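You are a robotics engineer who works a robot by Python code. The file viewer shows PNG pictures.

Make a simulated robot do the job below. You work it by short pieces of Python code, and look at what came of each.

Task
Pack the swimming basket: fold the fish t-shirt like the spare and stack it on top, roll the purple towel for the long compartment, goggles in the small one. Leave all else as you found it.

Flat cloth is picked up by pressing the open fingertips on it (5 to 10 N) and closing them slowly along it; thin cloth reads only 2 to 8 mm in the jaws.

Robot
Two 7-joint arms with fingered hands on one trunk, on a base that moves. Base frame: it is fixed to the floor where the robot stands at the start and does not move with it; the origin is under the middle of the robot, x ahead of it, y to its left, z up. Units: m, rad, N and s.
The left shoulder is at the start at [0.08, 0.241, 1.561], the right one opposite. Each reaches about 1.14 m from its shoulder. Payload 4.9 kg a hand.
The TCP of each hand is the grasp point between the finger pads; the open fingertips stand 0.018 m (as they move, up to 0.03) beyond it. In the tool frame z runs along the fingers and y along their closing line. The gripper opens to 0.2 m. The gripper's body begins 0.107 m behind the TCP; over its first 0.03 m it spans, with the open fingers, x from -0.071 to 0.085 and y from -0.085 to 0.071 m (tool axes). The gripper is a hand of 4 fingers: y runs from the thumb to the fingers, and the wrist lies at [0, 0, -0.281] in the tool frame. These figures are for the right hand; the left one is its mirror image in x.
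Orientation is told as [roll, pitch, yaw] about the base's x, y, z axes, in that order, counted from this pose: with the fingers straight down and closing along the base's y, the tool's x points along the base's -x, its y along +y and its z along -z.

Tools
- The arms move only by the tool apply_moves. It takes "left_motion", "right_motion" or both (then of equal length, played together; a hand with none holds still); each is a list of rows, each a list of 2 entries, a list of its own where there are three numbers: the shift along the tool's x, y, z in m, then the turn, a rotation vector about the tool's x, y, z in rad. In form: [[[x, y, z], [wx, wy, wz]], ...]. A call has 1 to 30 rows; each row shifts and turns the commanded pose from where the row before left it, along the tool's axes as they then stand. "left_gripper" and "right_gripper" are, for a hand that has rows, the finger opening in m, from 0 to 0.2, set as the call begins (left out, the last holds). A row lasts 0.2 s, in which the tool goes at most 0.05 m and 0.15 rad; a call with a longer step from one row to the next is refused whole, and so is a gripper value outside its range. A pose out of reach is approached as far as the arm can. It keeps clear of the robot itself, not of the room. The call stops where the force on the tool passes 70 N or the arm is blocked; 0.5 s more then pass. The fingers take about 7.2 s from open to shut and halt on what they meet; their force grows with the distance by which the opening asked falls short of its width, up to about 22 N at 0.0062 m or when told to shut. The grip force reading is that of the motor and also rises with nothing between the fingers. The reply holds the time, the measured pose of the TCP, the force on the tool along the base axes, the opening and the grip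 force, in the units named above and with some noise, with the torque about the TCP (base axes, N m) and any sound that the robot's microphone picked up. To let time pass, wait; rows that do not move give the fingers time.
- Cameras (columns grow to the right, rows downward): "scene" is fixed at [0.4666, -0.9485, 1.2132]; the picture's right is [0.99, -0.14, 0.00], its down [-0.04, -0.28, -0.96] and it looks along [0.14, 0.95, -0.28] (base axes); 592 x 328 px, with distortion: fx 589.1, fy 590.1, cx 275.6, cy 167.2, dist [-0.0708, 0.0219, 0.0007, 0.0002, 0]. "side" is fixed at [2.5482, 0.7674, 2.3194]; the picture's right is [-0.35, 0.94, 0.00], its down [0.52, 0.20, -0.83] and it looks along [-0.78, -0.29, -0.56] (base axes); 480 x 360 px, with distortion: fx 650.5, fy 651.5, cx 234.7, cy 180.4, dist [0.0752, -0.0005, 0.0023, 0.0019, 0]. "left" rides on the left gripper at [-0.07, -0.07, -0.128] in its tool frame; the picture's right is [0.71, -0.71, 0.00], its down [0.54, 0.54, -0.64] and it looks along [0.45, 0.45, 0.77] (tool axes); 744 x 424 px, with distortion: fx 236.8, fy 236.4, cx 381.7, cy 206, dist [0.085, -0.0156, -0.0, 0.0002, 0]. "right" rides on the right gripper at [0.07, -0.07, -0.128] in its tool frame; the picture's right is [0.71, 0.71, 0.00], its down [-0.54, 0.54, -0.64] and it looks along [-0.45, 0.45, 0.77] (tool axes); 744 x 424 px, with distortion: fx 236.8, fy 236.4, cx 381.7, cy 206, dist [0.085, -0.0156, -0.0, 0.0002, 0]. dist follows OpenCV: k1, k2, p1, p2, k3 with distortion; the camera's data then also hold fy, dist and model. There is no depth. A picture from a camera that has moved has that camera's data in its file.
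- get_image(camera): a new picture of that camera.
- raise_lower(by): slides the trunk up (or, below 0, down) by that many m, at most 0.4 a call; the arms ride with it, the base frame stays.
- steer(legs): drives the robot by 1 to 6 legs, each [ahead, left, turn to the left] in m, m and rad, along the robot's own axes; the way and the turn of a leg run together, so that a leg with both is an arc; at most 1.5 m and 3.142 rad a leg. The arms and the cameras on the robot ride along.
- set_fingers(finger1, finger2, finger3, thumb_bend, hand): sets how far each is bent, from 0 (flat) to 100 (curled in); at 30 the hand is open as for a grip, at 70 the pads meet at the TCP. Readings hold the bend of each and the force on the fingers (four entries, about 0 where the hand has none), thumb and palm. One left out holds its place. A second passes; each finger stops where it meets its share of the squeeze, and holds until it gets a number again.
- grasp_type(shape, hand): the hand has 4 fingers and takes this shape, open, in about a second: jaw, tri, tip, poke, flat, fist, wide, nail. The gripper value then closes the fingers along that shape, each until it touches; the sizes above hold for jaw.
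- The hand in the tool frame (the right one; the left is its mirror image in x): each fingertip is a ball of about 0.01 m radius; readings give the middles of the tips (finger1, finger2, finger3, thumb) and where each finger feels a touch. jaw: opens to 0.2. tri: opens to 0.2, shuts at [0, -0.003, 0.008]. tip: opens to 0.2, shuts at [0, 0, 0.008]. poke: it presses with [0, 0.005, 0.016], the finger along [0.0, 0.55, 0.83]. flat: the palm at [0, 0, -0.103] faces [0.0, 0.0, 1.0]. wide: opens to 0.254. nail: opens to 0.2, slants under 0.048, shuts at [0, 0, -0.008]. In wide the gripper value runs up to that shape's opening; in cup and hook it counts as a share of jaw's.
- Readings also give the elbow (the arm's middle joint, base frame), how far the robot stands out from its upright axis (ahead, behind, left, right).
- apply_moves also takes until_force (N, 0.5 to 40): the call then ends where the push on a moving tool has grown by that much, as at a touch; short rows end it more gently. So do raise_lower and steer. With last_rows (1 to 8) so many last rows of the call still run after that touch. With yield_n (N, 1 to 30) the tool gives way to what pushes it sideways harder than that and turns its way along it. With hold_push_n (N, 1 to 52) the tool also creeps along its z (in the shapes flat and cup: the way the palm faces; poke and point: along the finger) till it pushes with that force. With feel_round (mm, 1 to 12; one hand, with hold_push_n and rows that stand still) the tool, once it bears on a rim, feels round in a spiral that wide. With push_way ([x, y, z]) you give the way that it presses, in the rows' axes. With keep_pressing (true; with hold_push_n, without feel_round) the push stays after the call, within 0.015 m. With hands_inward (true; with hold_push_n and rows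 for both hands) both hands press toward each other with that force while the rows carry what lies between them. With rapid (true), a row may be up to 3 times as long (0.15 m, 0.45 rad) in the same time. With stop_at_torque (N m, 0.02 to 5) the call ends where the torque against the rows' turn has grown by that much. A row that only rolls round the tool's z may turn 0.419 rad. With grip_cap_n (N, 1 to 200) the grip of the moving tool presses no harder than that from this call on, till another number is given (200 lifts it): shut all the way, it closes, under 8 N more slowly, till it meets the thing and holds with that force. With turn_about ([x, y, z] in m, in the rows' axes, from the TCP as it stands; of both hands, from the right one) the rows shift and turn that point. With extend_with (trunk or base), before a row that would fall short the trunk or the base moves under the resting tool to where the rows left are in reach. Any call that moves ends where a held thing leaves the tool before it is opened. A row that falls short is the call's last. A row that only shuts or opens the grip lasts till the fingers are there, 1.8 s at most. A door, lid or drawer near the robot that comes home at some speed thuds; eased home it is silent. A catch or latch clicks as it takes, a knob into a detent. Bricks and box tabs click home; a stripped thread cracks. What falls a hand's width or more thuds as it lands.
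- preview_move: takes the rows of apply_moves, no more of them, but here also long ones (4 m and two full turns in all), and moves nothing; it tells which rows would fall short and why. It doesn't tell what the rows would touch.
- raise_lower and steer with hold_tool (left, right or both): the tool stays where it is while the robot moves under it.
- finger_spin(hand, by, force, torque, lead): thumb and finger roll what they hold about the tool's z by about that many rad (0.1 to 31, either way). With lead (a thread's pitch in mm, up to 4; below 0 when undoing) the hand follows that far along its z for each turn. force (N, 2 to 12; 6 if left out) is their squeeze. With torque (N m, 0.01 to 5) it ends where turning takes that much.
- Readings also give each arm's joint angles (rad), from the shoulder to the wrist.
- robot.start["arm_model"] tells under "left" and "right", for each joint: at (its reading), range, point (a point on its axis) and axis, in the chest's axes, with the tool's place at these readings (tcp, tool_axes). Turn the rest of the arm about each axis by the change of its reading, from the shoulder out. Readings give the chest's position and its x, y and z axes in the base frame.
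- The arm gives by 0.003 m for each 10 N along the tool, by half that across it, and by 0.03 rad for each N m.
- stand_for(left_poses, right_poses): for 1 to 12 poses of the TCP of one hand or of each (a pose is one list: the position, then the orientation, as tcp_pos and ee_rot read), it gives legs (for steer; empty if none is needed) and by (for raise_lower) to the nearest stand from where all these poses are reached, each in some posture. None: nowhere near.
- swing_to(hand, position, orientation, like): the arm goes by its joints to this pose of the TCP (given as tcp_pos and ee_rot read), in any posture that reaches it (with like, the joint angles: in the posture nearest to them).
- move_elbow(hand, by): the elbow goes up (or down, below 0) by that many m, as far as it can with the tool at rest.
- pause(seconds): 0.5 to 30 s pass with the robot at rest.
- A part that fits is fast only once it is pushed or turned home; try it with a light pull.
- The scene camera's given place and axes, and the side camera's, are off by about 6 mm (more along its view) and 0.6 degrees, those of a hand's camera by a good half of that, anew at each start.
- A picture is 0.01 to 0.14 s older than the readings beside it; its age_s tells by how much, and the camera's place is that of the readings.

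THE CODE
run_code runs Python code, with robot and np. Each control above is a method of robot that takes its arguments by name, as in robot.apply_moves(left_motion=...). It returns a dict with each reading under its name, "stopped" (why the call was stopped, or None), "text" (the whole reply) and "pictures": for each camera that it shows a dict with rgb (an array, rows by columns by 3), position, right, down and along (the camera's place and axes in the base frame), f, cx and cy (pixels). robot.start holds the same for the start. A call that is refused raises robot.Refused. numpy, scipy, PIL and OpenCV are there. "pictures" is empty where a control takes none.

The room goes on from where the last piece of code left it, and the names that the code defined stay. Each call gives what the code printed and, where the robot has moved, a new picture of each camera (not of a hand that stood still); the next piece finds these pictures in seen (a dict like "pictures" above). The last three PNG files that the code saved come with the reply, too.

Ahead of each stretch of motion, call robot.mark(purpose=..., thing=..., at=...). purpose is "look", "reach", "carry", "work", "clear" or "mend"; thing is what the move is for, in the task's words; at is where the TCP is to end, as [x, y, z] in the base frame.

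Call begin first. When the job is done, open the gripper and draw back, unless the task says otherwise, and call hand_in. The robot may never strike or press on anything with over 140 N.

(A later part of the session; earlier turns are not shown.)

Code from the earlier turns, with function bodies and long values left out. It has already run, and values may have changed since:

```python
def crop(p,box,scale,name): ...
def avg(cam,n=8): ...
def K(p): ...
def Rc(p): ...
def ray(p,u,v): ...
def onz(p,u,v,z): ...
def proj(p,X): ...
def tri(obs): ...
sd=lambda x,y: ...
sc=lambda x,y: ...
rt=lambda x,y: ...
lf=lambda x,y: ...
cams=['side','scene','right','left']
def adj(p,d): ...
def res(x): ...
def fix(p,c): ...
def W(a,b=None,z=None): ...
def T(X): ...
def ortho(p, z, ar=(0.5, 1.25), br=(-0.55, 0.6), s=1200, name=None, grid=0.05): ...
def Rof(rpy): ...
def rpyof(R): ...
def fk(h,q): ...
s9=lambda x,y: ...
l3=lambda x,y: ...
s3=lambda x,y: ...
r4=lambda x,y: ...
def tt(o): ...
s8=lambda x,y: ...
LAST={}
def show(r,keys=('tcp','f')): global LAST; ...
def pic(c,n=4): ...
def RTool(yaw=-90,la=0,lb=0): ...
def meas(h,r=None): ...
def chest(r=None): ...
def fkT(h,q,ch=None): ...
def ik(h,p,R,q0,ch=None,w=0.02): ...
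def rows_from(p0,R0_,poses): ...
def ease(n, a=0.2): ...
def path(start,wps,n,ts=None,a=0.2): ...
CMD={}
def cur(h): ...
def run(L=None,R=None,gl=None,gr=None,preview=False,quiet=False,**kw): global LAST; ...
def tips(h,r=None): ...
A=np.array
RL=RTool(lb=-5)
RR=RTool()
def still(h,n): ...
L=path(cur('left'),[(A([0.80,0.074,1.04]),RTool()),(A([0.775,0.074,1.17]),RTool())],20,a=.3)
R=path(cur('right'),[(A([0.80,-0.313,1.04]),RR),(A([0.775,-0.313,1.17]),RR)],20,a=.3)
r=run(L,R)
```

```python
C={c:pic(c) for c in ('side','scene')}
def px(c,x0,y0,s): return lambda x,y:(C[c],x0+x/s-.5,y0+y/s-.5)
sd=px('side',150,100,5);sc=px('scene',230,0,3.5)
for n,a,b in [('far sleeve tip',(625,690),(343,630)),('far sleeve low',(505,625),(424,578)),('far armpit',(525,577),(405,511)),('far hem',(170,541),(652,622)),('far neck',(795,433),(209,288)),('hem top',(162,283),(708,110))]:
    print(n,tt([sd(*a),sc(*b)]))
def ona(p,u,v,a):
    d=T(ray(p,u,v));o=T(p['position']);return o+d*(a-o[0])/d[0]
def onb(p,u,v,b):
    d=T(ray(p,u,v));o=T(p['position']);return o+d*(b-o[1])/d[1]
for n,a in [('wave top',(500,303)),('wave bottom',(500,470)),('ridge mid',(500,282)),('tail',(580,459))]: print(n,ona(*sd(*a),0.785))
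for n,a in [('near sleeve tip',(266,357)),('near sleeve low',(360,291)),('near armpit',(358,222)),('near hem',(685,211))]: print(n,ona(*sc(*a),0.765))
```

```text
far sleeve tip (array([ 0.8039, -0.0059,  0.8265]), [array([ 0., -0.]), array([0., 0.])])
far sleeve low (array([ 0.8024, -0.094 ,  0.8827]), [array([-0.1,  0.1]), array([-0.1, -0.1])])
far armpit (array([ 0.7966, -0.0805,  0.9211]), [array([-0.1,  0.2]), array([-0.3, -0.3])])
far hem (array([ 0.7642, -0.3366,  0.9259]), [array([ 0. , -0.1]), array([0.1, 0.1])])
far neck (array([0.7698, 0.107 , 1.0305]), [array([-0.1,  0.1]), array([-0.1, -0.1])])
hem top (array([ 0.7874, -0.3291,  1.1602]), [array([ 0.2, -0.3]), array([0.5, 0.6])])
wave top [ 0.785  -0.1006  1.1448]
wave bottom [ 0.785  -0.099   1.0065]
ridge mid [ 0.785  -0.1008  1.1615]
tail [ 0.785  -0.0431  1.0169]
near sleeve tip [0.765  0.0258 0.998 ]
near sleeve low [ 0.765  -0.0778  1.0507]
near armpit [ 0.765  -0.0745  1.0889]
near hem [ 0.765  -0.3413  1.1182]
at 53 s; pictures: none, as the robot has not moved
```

```python
def PP(a,b,z,R):  # pose from the pinch point
    return (A([a,b,z])-R[:,2]*0.008,R)
BL,BR=0.074,-0.313
wp=[(0.783,1.139),(0.83,1.103),(0.985,0.982)]
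robot.mark(purpose='work',thing='fish t-shirt',at=list(W(0.985,BL,0.99)))
L=path(cur('left'),[PP(a,BL,z,RTool()) for a,z in wp],22,a=.2)
R=path(cur('right'),[PP(a,BR,z,RTool()) for a,z in wp],22,a=.2)
run(L,R,preview=True)
r=run(L,R)
C={c:pic(c) for c in ('side','scene')}
crop(C['scene'],(280,60,592,290),4,'c.png');crop(C['side'],(150,150,350,320),6,'b.png')
```

```text
left_motion 22 max step 0.017 0.0
right_motion 22 max step 0.017 0.0
every row is in reach
left fingertips at the last pose, as now bent (base frame): [[0.952, 0.257, 0.998], [0.917, 0.393, 0.98], [0.862, 0.522, 0.997], [0.897, 0.386, 0.98]]
right fingertips at the last pose, as now bent (base frame): [[0.988, 0.156, 0.997], [1.044, 0.028, 0.977], [1.078, -0.108, 0.996], [1.023, 0.021, 0.979]]
t 57.9 stopped None
left T [0.9842 0.0731 0.9871] rpyT [ -0.4  -0.2 -90.3] F [-1.4  0.3  0.6] w 0.1262 gf 0.1 ff [0.0, 0.0, 0.0, 0.1, 0.0, 0.0]
right T [ 0.9851 -0.3132  0.9862] rpyT [ -0.3  -0.1 -90.1] F [-1.5  0.5  1.1] w 0.1254 gf 0.0 ff [0.0, 0.0, 0.0, 0.0, 0.1, 0.0]
["left joints allow a turn about the tool's z of: [3.665, -2.443]", "right joints allow a turn about the tool's z of: [2.618, -3.665]"]
at 58 s; pictures: scene, right, left, side, c.png, b.png
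```

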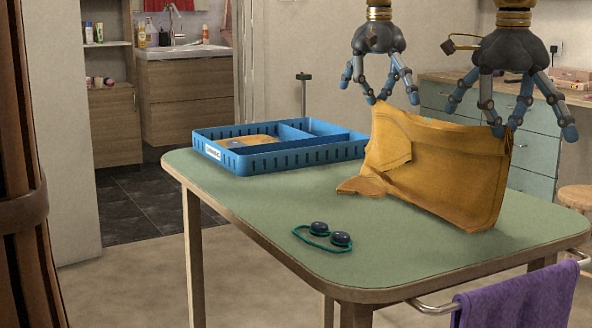

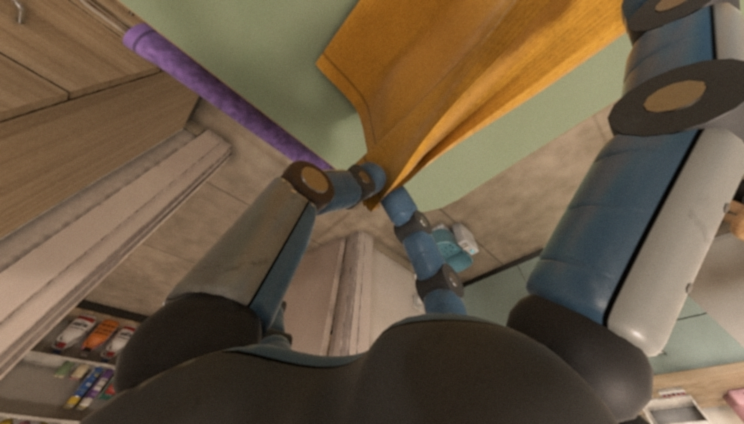

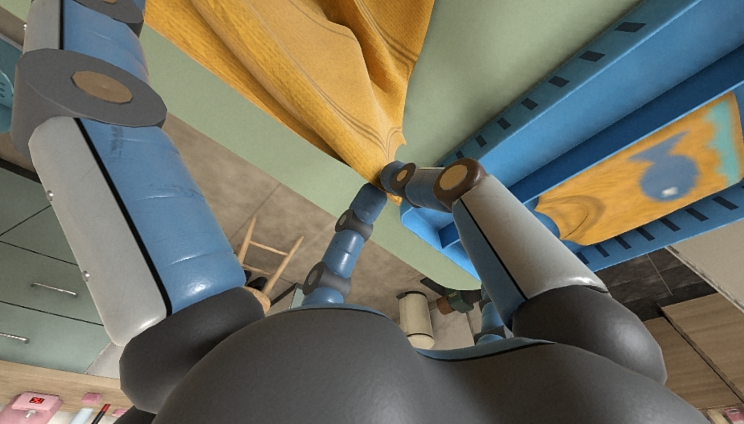

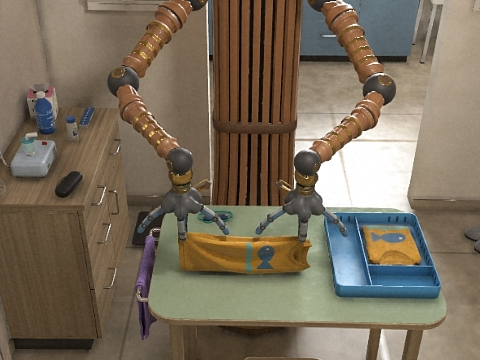

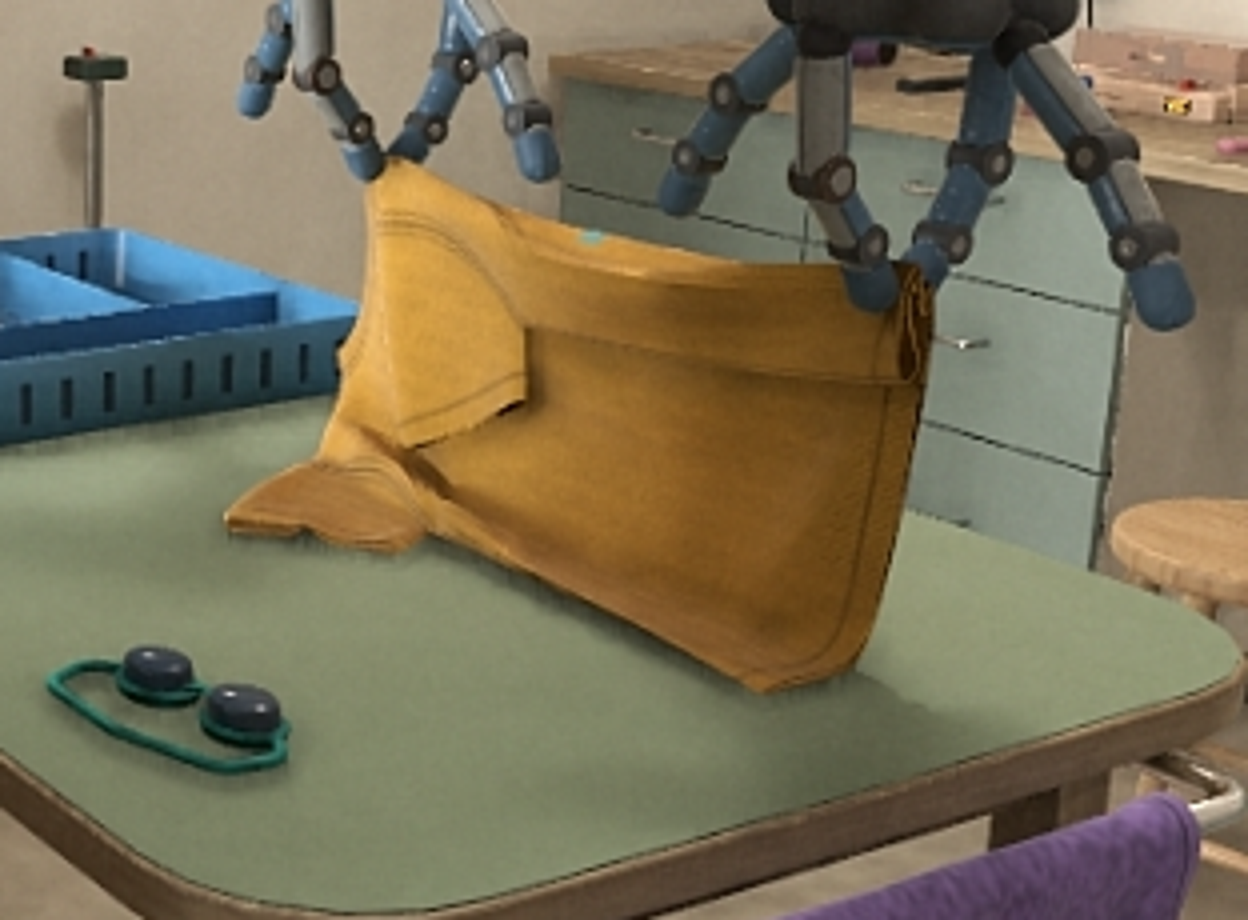

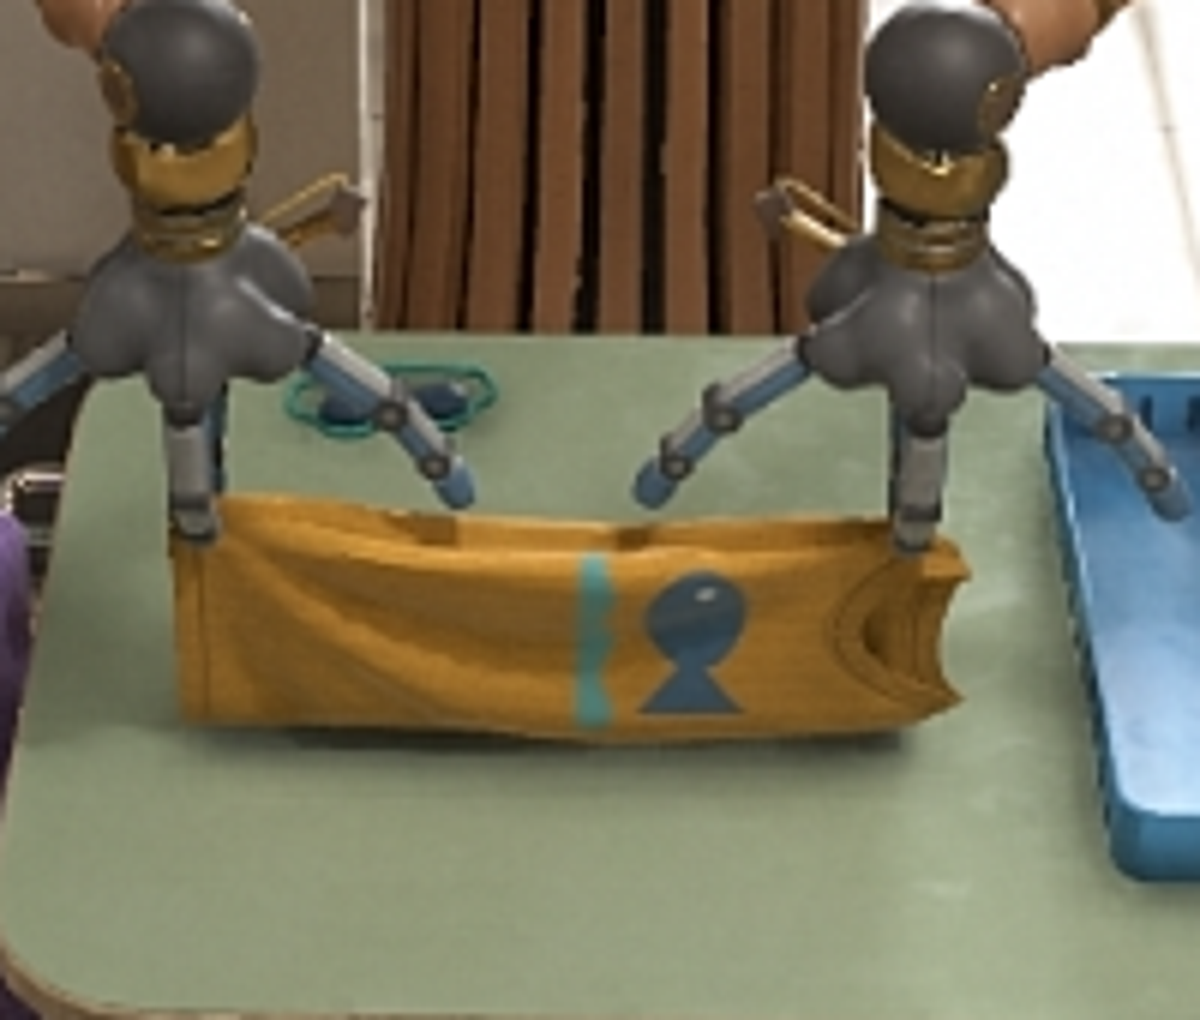

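```python
sc=px('scene',280,60,4)
for n,a in [('sleeve tip',(224,524)),('sleeve low',(395,550)),('armpit',(432,532)),('hem corner',(762,692)),('hem lift',(845,675))]: print(n,T(onz(*sc(*a),0.803)))
for n,a,b in [('hump',(300,462),0.045),('valley',(330,440),0.075),('near sleeve tip',(400,447),0.02)]: print(n,onb(*sc(*a),b))
C['right']=pic('right');C['left']=pic('left')
ortho(C['right'],0.803,ar=(0.8,1.1),br=(-0.40,-0.10),s=2500,name='a.png',grid=0.02);
crop(C['left'],(150,0,500,230),3.5,'b.png')
crop(C['scene'],(325,130,435,215),11,'c.png')
```

```text
sleeve tip [ 0.8167 -0.0191  0.803 ]
sleeve low [ 0.8722 -0.1     0.803 ]
armpit [ 0.9083 -0.0854  0.803 ]
hem corner [ 0.8972 -0.3401  0.803 ]
hem lift [ 0.946  -0.3439  0.803 ]
hump [0.912  0.045  0.8078]
valley [0.9551 0.075  0.8076]
near sleeve tip [0.966  0.02   0.8158]
at 58 s; pictures: a.png, b.png, c.png
```

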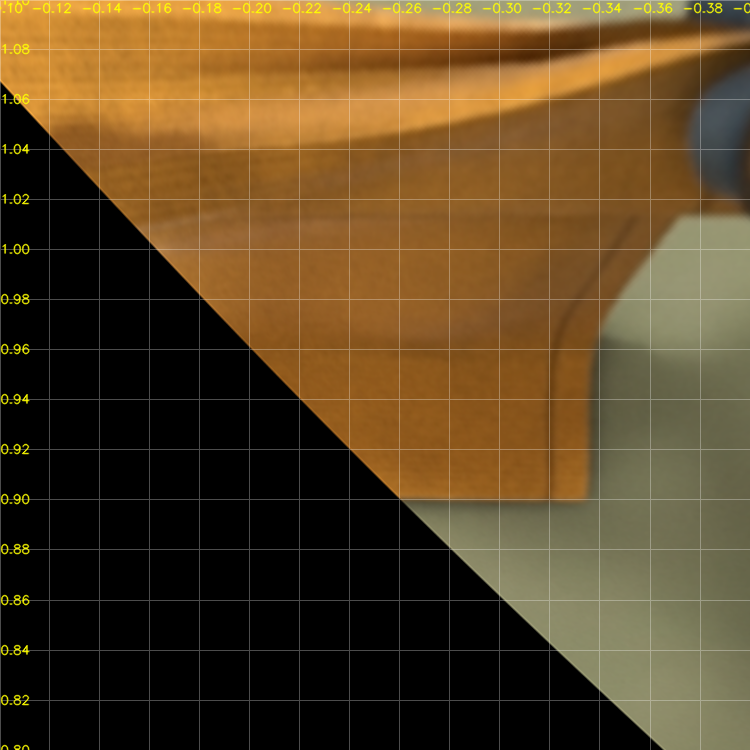

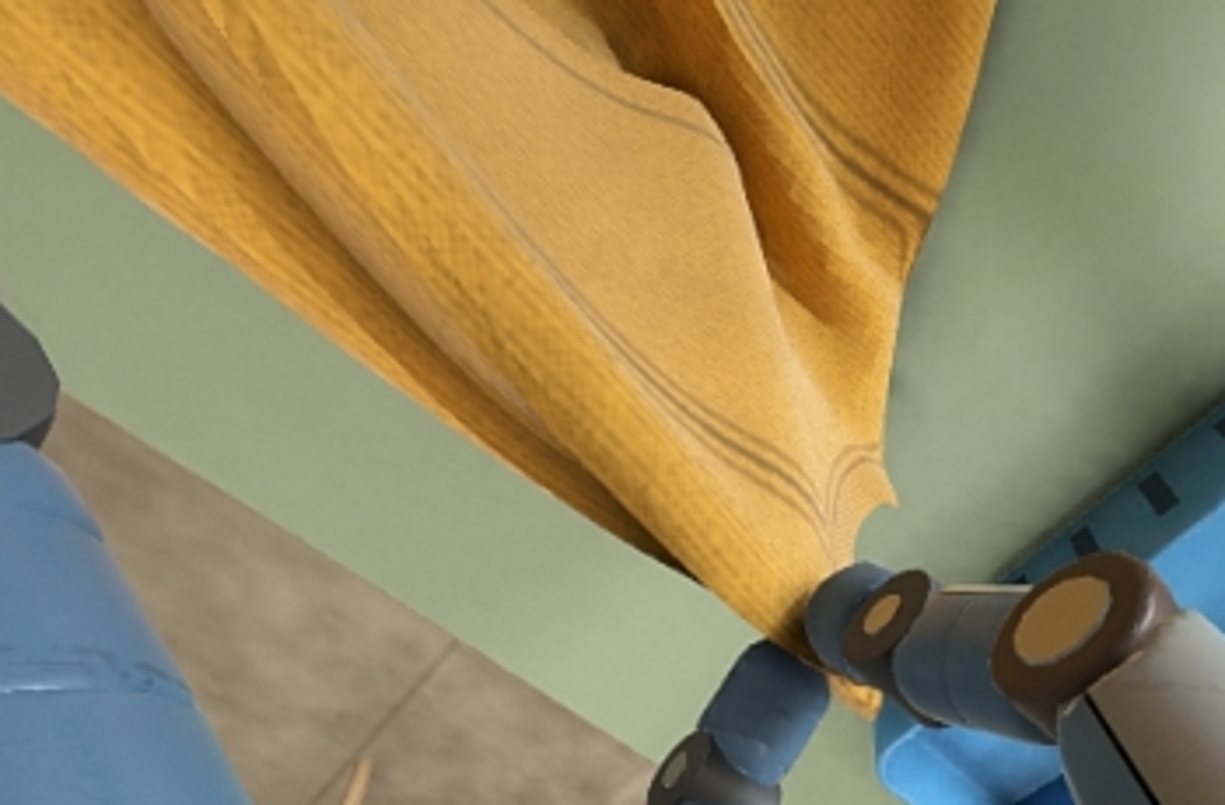

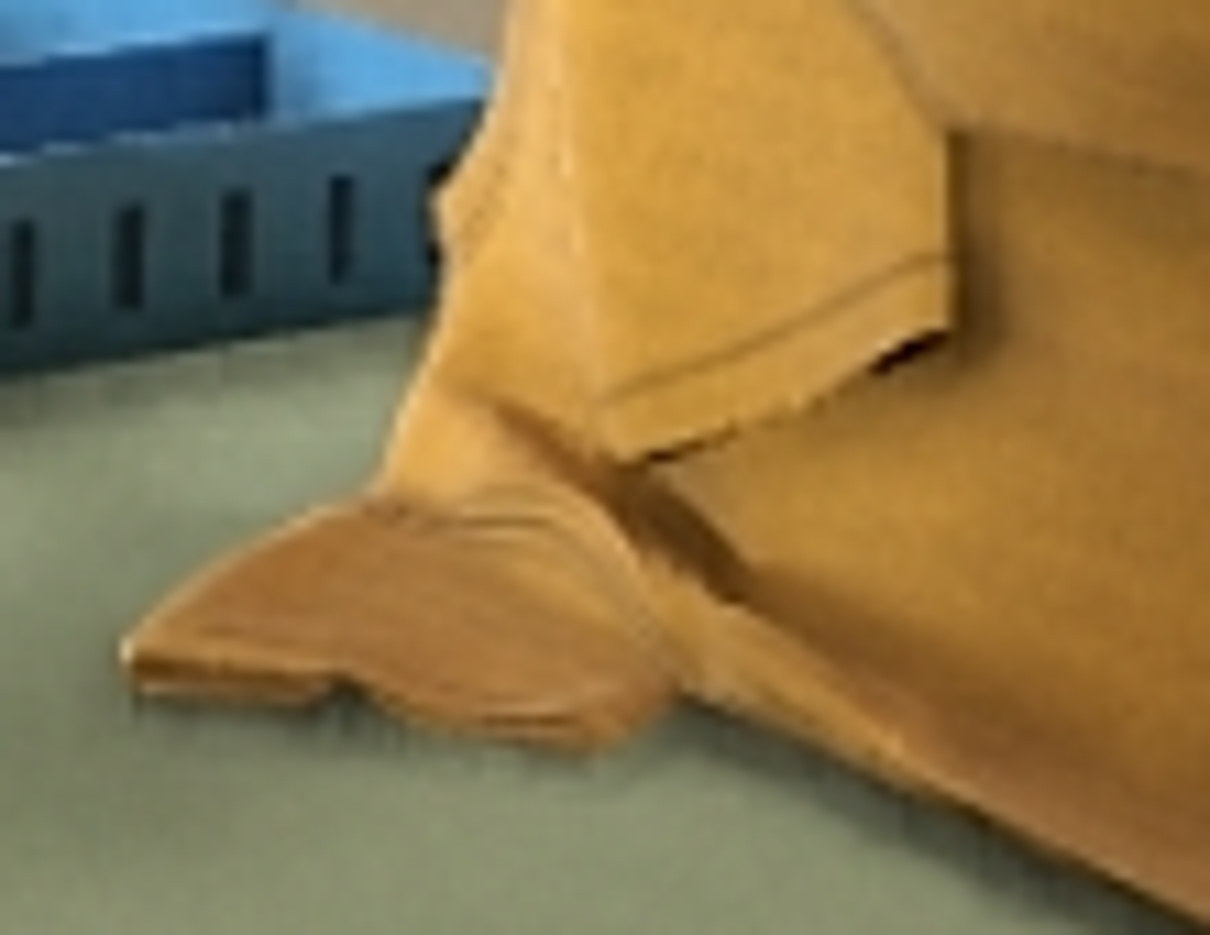

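```python
wp=[(0.974,0.967,0),(0.89,0.900,-13),(0.838,0.853,-23),(0.810,0.824,-30)]
robot.mark(purpose='work',thing='fish t-shirt',at=list(W(0.806,BL,0.831)))
L=path(cur('left'),[PP(a,BL,z,RTool(la=l,lb=4*l/30)) for a,z,l in wp],26,a=.2)
R=path(cur('right'),[PP(a,BR,z,RTool(la=l)) for a,z,l in wp],26,a=.2)
run(L,R,preview=True)
r=run(L,R)
print(tips('left'),tips('right'))
C={c:pic(c) for c in ('side','scene')}
crop(C['scene'],(230,110,550,290),4,'c.png');ortho(C['side'],0.81,ar=(0.68,1.1),br=(-0.42,0.25),s=2000,name='b.png');
```

```text
left_motion 26 max step 0.012 0.034
right_motion 26 max step 0.012 0.034
every row is in reach
left fingertips at the last pose, as now bent (base frame): [[0.782, 0.198, 0.829], [0.75, 0.336, 0.827], [0.683, 0.459, 0.845], [0.733, 0.33, 0.817]]
right fingertips at the last pose, as now bent (base frame): [[0.813, 0.096, 0.837], [0.877, -0.029, 0.826], [0.904, -0.168, 0.837], [0.859, -0.035, 0.816]]
t 63.9 stopped None
left T [0.8046 0.0725 0.8287] rpyT [ 30.1   3.4 -88.4] F [ 1.1 -1.   1.1] w 0.1262 gf 0.0 ff [0.0, 0.0, 0.0, 0.1, 0.0, 0.0]
right T [ 0.8053 -0.3132  0.8281] rpyT [ 29.9   0.2 -90.1] F [ 1.6  0.7 -1.5] w 0.1254 gf 0.0 ff [0.1, 0.0, 0.1, 0.0, 0.0, 0.1]
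["left joints allow a turn about the tool's z of: [5.061, -2.269]", "right joints allow a turn about the tool's z of: [2.443, -4.887]"]
[[ 0.8036 -0.0682  0.8289]
 [ 0.82    0.0733  0.8278]
 [ 0.7956  0.2111  0.8455]
 [ 0.801   0.0735  0.8174]] [[ 0.8009 -0.1738  0.8372]
 [ 0.8206 -0.3132  0.8264]
 [ 0.8006 -0.4537  0.8364]
 [ 0.8004 -0.3133  0.8164]]
at 64 s; pictures: scene, right, left, side, c.png, b.png
```

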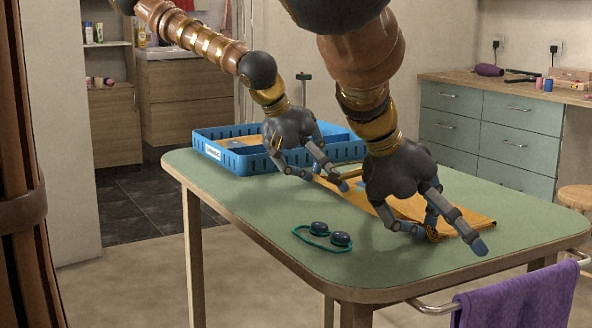

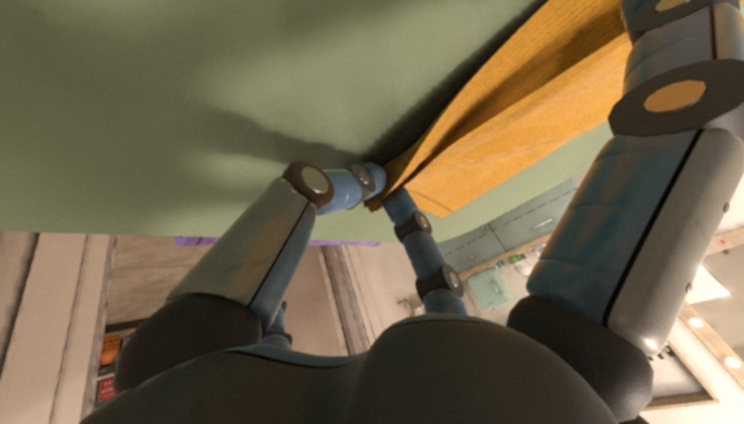

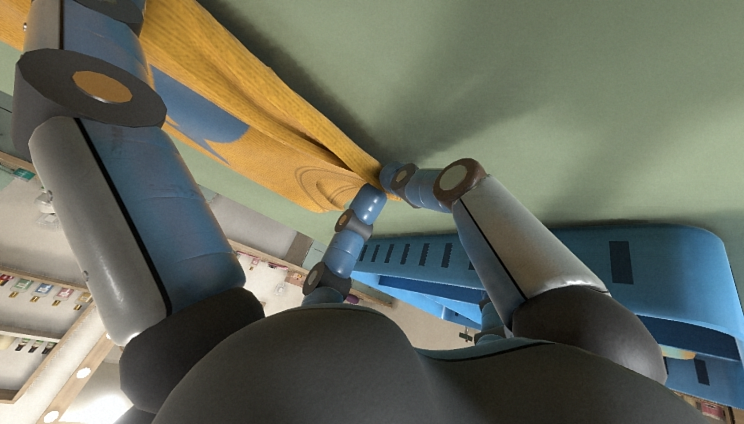

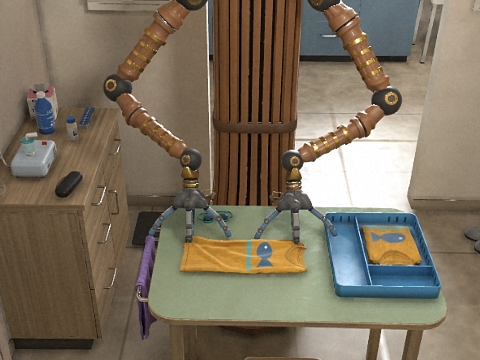

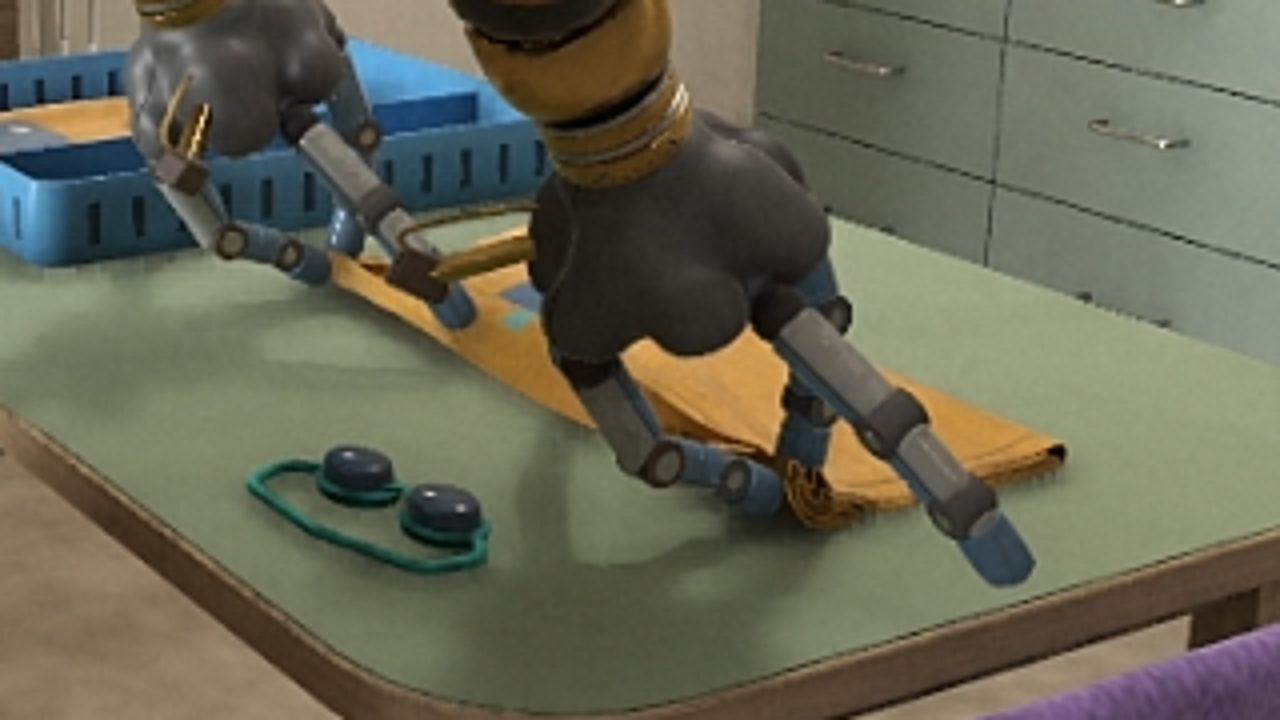

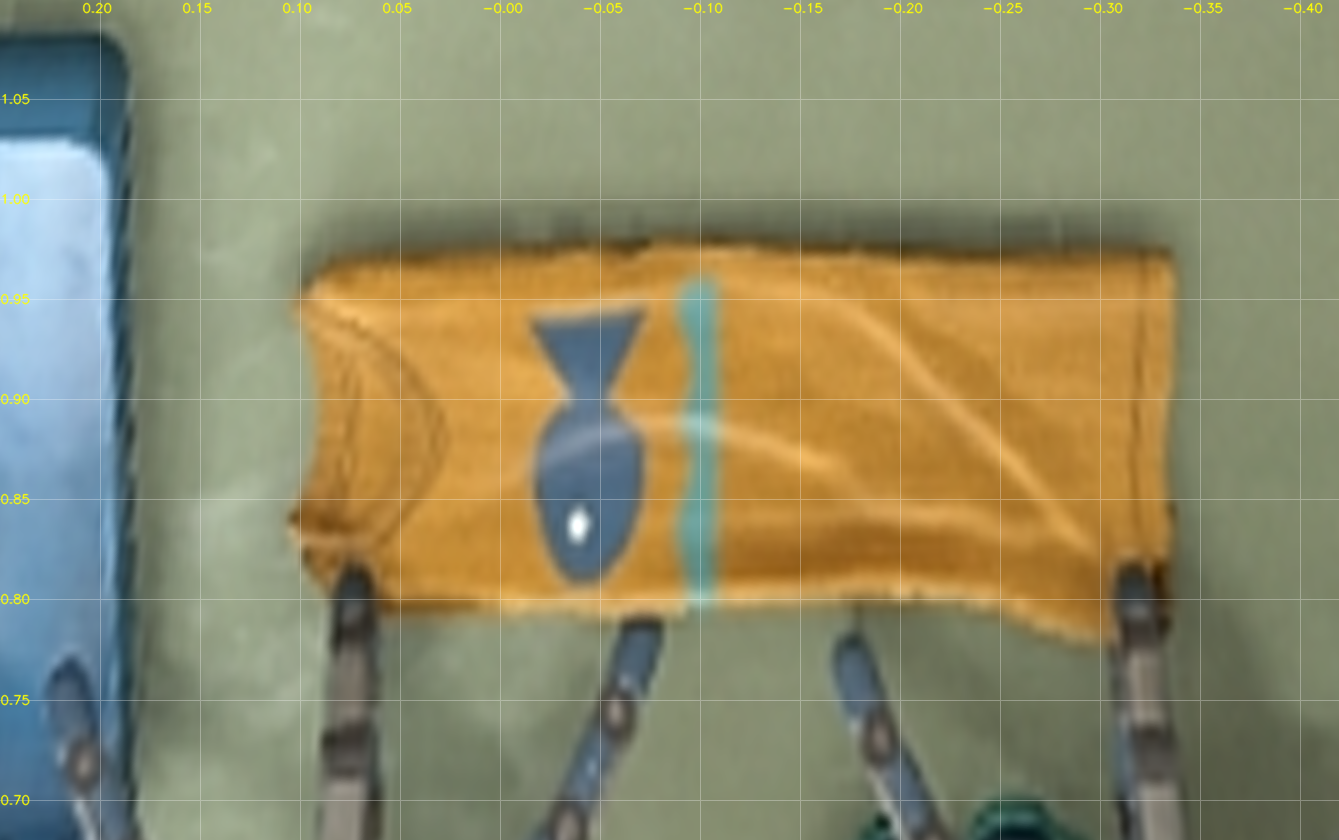

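```python
robot.mark(purpose='clear',thing='fish t-shirt',at=list(W(0.76,BL,0.93)))
r=robot.set_fingers(finger2=56,thumb_bend=68,hand='left')
r=show(robot.set_fingers(finger2=56,thumb_bend=68,hand='right'))
print(r['left_bend'],r['right_bend'])
wp=[(0.793,0.829,-30),(0.775,0.855,-26),(0.772,0.93,-12)]
L=path(cur('left'),[PP(a,BL,z,RTool(la=l,lb=4*l/30)) for a,z,l in wp],14,a=.25)
R=path(cur('right'),[PP(a,BR,z,RTool(la=l)) for a,z,l in wp],14,a=.25)
r=run(L,R)
C={c:pic(c) for c in cams}
crop(C['scene'],(280,130,550,280),5,'c.png');ortho(C['side'],0.81,ar=(0.68,1.1),br=(-0.42,0.25),s=2000,name='b.png');
ortho(C['left'],0.81,ar=(0.72,1.05),br=(-0.2,0.25),s=2500,name='a.png');
```

```text
t 66.5 stopped None
left T [0.8049 0.0726 0.8289] rpyT [ 30.1   3.5 -88.4] F [ 1.  -0.8  1.2] w 0.1265 gf 0.1 ff [0.0, 0.0, 0.1, 0.0, 0.0, 0.0]
right T [ 0.8054 -0.3132  0.8282] rpyT [ 29.9   0.2 -90.1] F [ 1.5  0.7 -1.5] w 0.1258 gf 0.0 ff [0.1, 0.1, 0.1, 0.1, 0.0, 0.1]
[4.0, 56.0, 3.0, 68.0] [10.0, 61.0, 0.0, 68.0]
t 69.6 stopped None
left T [0.7692 0.0737 0.9364] rpyT [ 11.8   1.3 -90. ] F [ 0.4 -1.2 -2.4] w 0.1265 gf 0.0 ff [0.0, 0.0, 0.0, 0.0, 0.0, 0.0]
right T [ 0.7693 -0.3133  0.9346] rpyT [ 12.   0. -90.] F [-1.5  1.1 -2. ] w 0.1258 gf 0.0 ff [0.0, 0.0, 0.0, 0.2, 0.0, 0.0]
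["left joints allow a turn about the tool's z of: [4.887, -2.618]", "right joints allow a turn about the tool's z of: [2.793, -4.712]"]
at 70 s; pictures: scene, right, left, side, c.png, b.png, a.png
```

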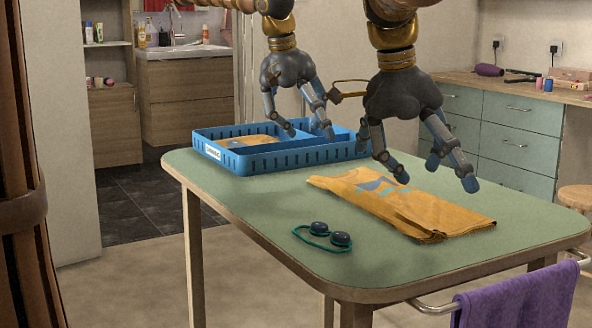

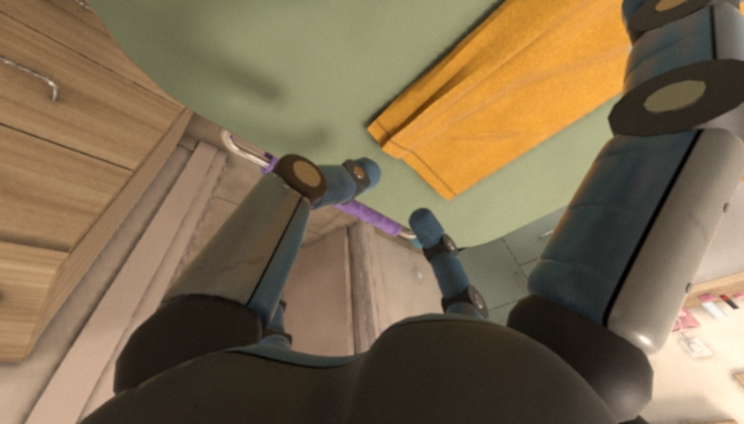

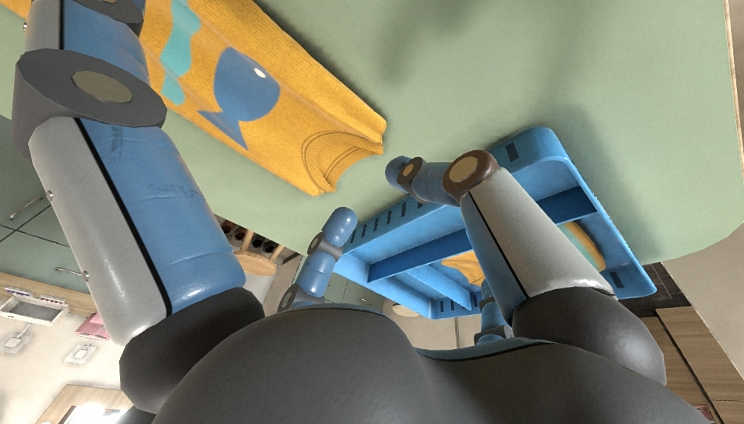

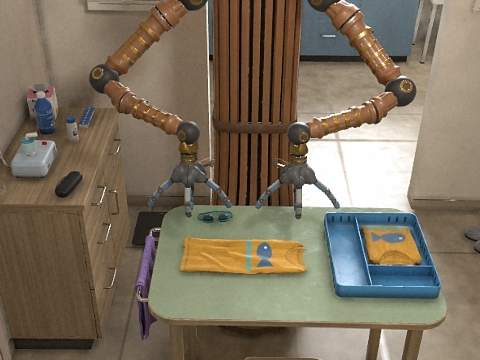

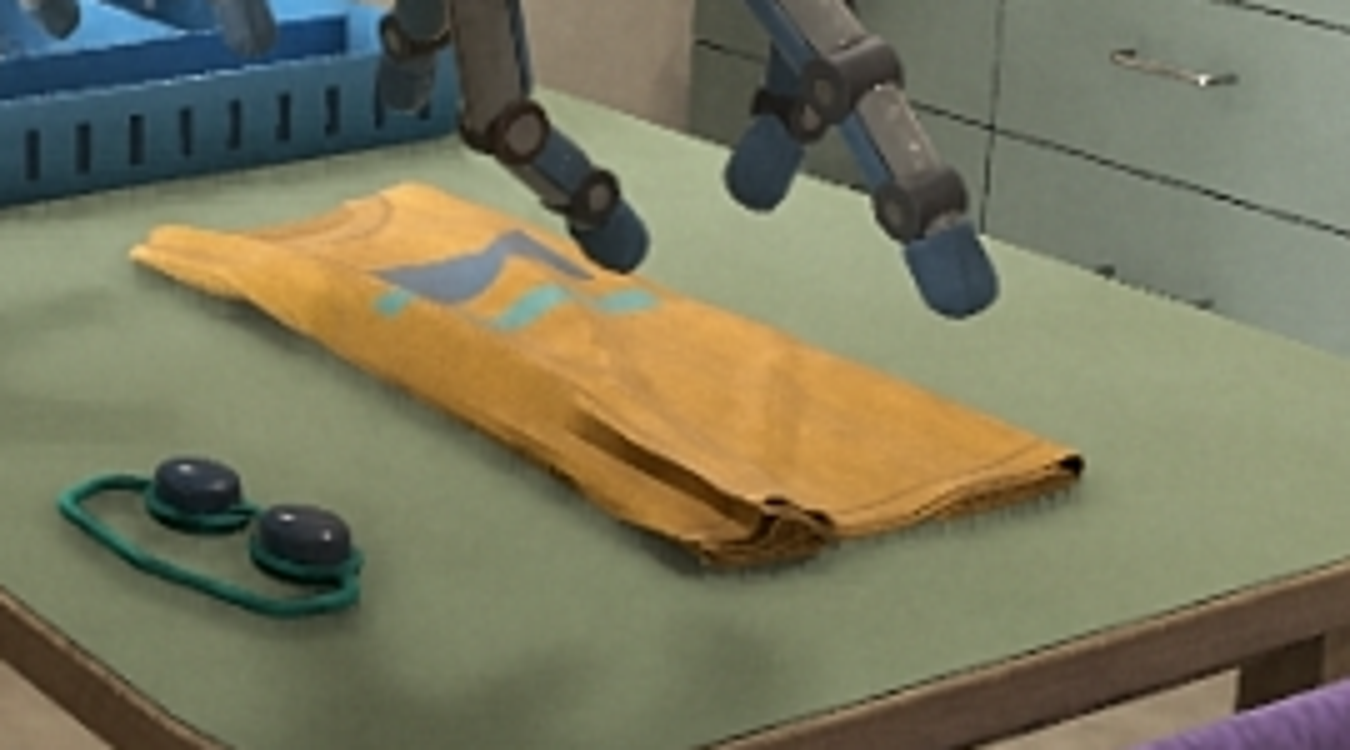

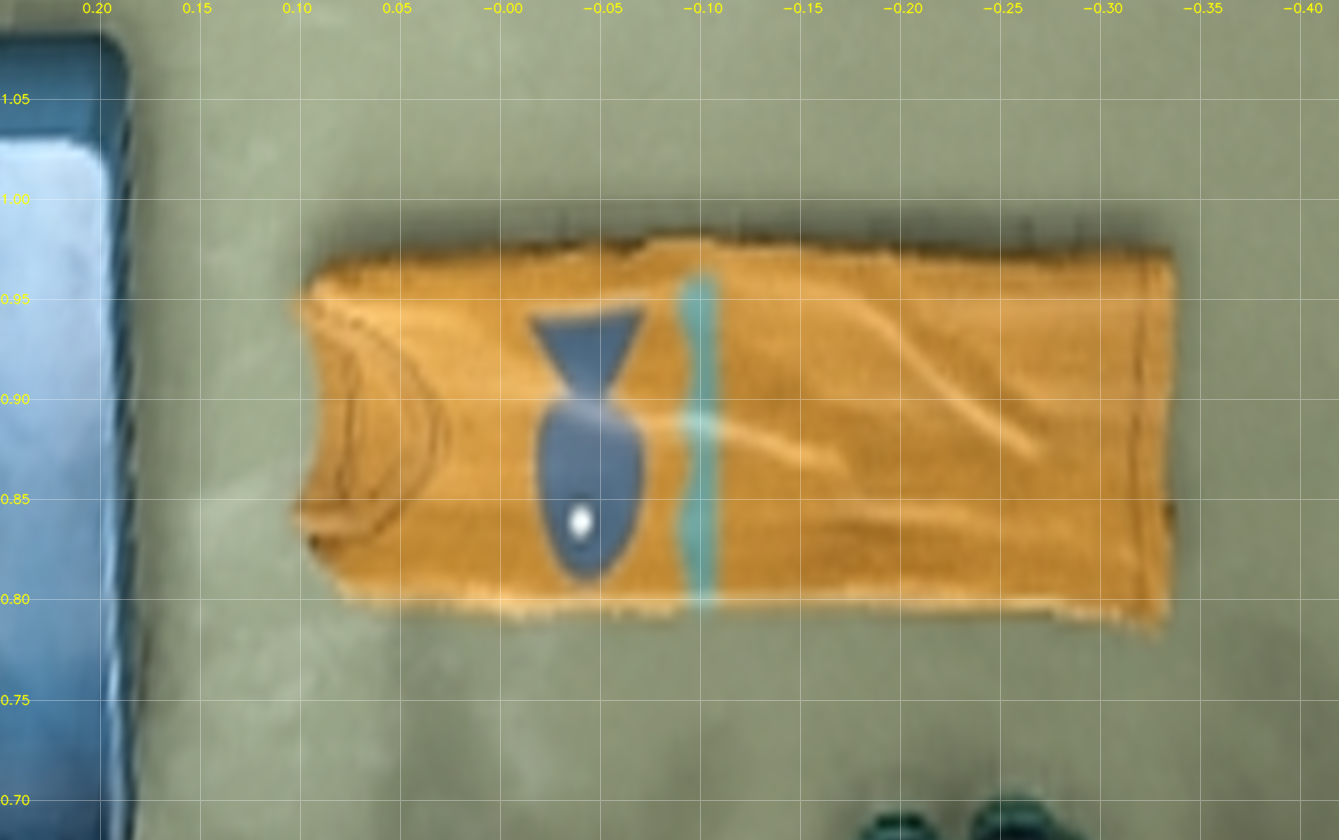

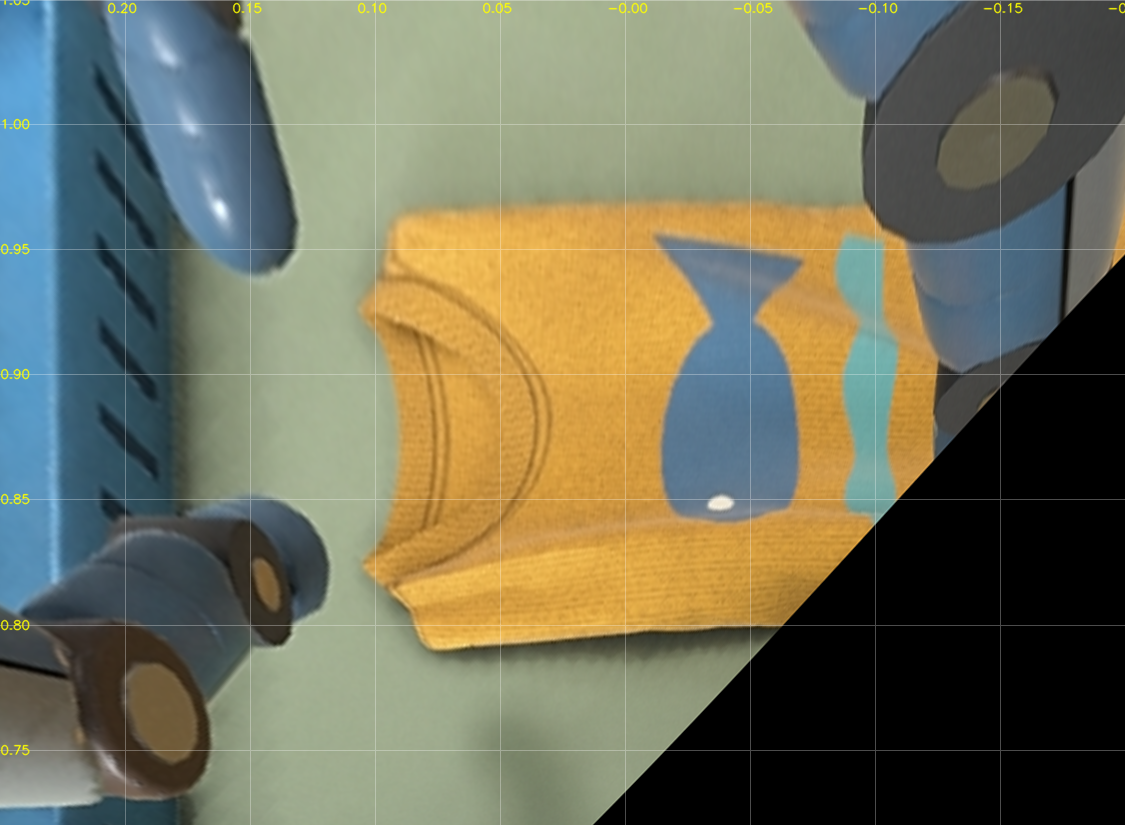

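```python
robot.mark(purpose='reach',thing='fish t-shirt',at=list(W(0.815,-0.116,0.83)))
r=robot.set_fingers(finger1=100,finger3=100,finger2=57,thumb_bend=57,hand='left')
print(r['left_bend'],r['left_fingertips'])
r=show(robot.set_fingers(finger1=100,finger3=100,finger2=57,thumb_bend=57,hand='right'))
print(r['left_bend'],r['left_fingertips'],r['right_bend'],r['right_fingertips'])
RLm=RTool(yaw=0,la=-15);RRm=RTool(yaw=0,la=13)
for dz in (0,-0.1,-0.15,-0.2):
    c,Rch=chest();ch=(c+[0,0,dz],Rch)
    for h,P in(('left',PP(0.815,-0.116,0.815,RLm)),('right',PP(0.957,-0.116,0.815,RRm))):
        q0=A(LAST[h+'_joint angles']);q0[6]+=1.57 if h=='left' else -1.57
        q,e=ik(h,*P,q0,ch);print(dz,h,q.round(2),round(e,4),fkT(h,q,ch)[2][3])
```

```text
[34.0, 56.0, 34.0, 56.0] [[-0.0996, 0.0006, 0.0096], [-0.0001, 0.0448, 0.0084], [0.0999, 0.001, 0.0096], [0.0003, -0.0442, 0.0077]]
t 72.2 stopped None
left T [0.7694 0.0738 0.9361] rpyT [ 11.8   1.3 -90. ] F [ 0.5 -1.1 -2.5] w 0.0486 gf 0.1 ff [0.0, 0.0, 0.1, 0.0, 0.0, 0.1]
right T [ 0.7695 -0.3133  0.9348] rpyT [ 12.1   0.  -90. ] F [-1.6  1.  -1.9] w 0.0904 gf 0.1 ff [0.1, 0.1, 0.0, 0.1, 0.1, 0.0]
[55.0, 56.0, 55.0, 56.0] [[-0.0448, 0.0, 0.01], [-0.0001, 0.0448, 0.0084], [0.044, 0.0003, 0.0101], [0.0001, -0.0454, 0.0074]] [36.0, 56.0, 35.0, 56.0] [[0.0951, 0.0002, 0.0108], [0.0002, 0.0455, 0.0081], [-0.0976, 0.0006, 0.0108], [0.0001, -0.0451, 0.0088]]
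0 left [ 0.42  0.78 -1.84  1.45  0.51 -1.22  2.91] 0.0002 [0.5929 0.245  1.2355]
0 right [-0.17  0.99 -1.39  0.2   1.36 -1.22 -1.21] 0.1727 [ 0.6627 -0.2198  1.3241]
-0.1 left [ 0.47  0.87 -1.8   1.67  0.58 -1.41  2.94] 0.0001 [0.614  0.2727 1.1651]
-0.1 right [ 0.08  1.07 -1.49  0.68  1.32 -1.42 -0.96] 0.0013 [ 0.6911 -0.3153  1.2481]
-0.15 left [ 0.48  0.92 -1.77  1.77  0.63 -1.49  2.96] 0.0001 [0.6273 0.2812 1.1336]
-0.15 right [ 0.16  1.11 -1.5   0.85  1.32 -1.49 -0.88] 0.0008 [ 0.6988 -0.348   1.2145]
-0.2 left [ 0.47  0.97 -1.72  1.85  0.7  -1.56  2.98] 0.0001 [0.642  0.2869 1.1048]
-0.2 right [ 0.21  1.16 -1.5   0.97  1.34 -1.56 -0.81] 0.0007 [ 0.7057 -0.3701  1.1835]
at 72 s; pictures: scene, right, left, side
```

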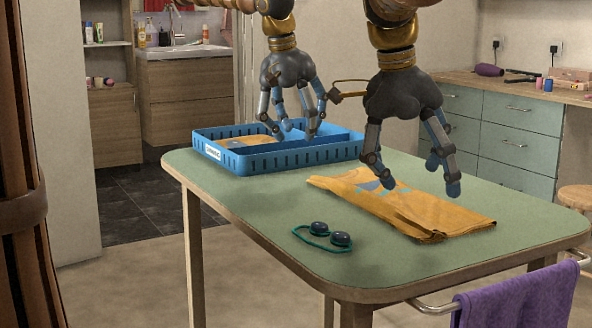

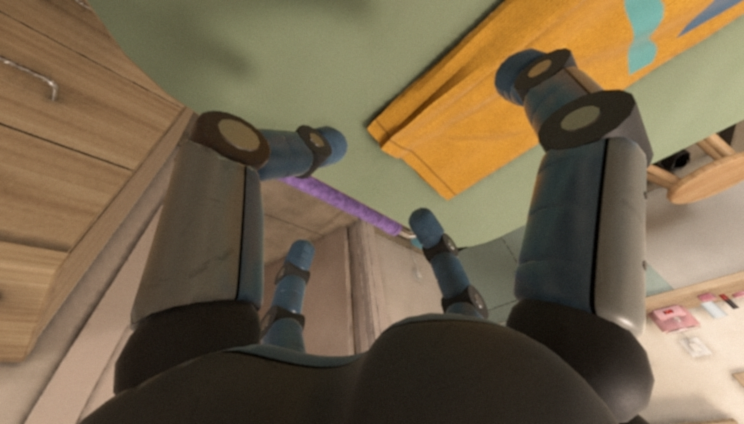

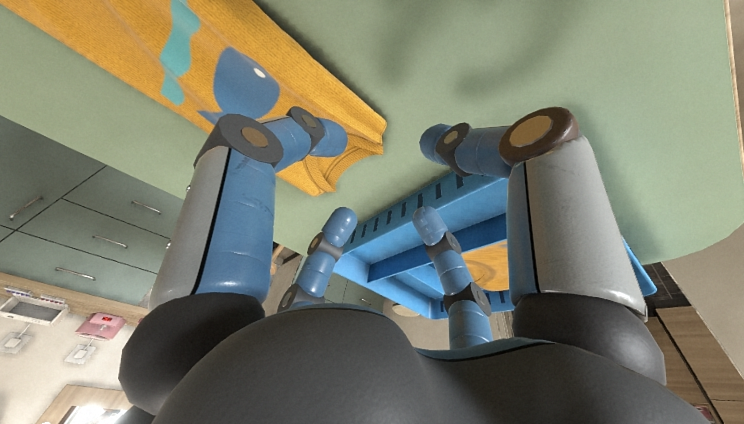

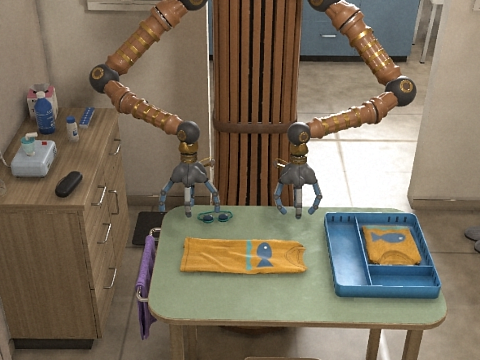

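```python
RLm=RTool(yaw=-180,la=-15);RRm=RTool(yaw=0,la=12)
BM=-0.116
L=path(cur('left'),[PP(0.79,0.0,0.955,RTool(yaw=-135,la=-14)),PP(0.812,BM,0.975,RLm)],20,ts=[.5,1],a=.25)
R=path(cur('right'),[PP(0.90,-0.255,0.955,RTool(yaw=-45,la=2)),PP(0.960,BM,0.975,RRm)],20,ts=[.5,1],a=.25)
run(L,R,preview=True)
r=run(L,R)
print(r['left_bend'],r['left_fingertips'],r['right_bend'],r['right_fingertips'])
print(r['left_joint angles'],r['right_joint angles'])
C={c:pic(c) for c in cams}
crop(C['scene'],(280,30,550,250),4.5,'c.png')
```

```text
left_motion 20 max step 0.017 0.105
right_motion 20 max step 0.022 0.109
every row is in reach
left fingertips at the last pose, as now bent (base frame): [[0.763, 0.14, 0.96], [0.818, 0.112, 0.974], [0.845, 0.168, 0.983], [0.789, 0.197, 0.973]]
right fingertips at the last pose, as now bent (base frame): [[0.857, 0.172, 0.988], [0.931, 0.245, 0.971], [1.035, 0.234, 0.949], [0.96, 0.16, 0.971]]
t 76.7 stopped None
left T [ 0.8084 -0.1158  0.9813] rpyT [  0.1  14.8 179.7] F [ 0.5 -1.   0.4] w 0.035 gf 0.1 ff [0.0, 0.0, 0.0, 0.0, 0.1, 0.0]
right T [ 0.9615 -0.1164  0.9793] rpyT [-0.2 12.3 -0.4] F [-0.4 -0.9 -0.6] w 0.0342 gf 0.1 ff [0.0, 0.0, 0.0, 0.1, 0.1, 0.0]
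["left joints allow a turn about the tool's z of: [3.491, -3.84]", "right joints allow a turn about the tool's z of: [3.84, -2.094]"]
[77.0, 56.0, 77.0, 56.0] [[-0.0068, -0.0003, -0.0132], [-0.0001, 0.0448, 0.0084], [0.0074, 0.0006, -0.0139], [0.0001, -0.0454, 0.0074]] [77.0, 56.0, 76.0, 56.0] [[0.0057, -0.0008, -0.0115], [0.0002, 0.0455, 0.0081], [-0.0075, 0.0007, -0.011], [0.0001, -0.0451, 0.0088]]
[0.342, 1.285, -2.039, 1.81, 0.876, -1.23, 0.136] [0.195, 1.199, -1.689, 0.923, 1.482, -1.412, -0.815]
at 77 s; pictures: scene, right, left, side, c.png
```

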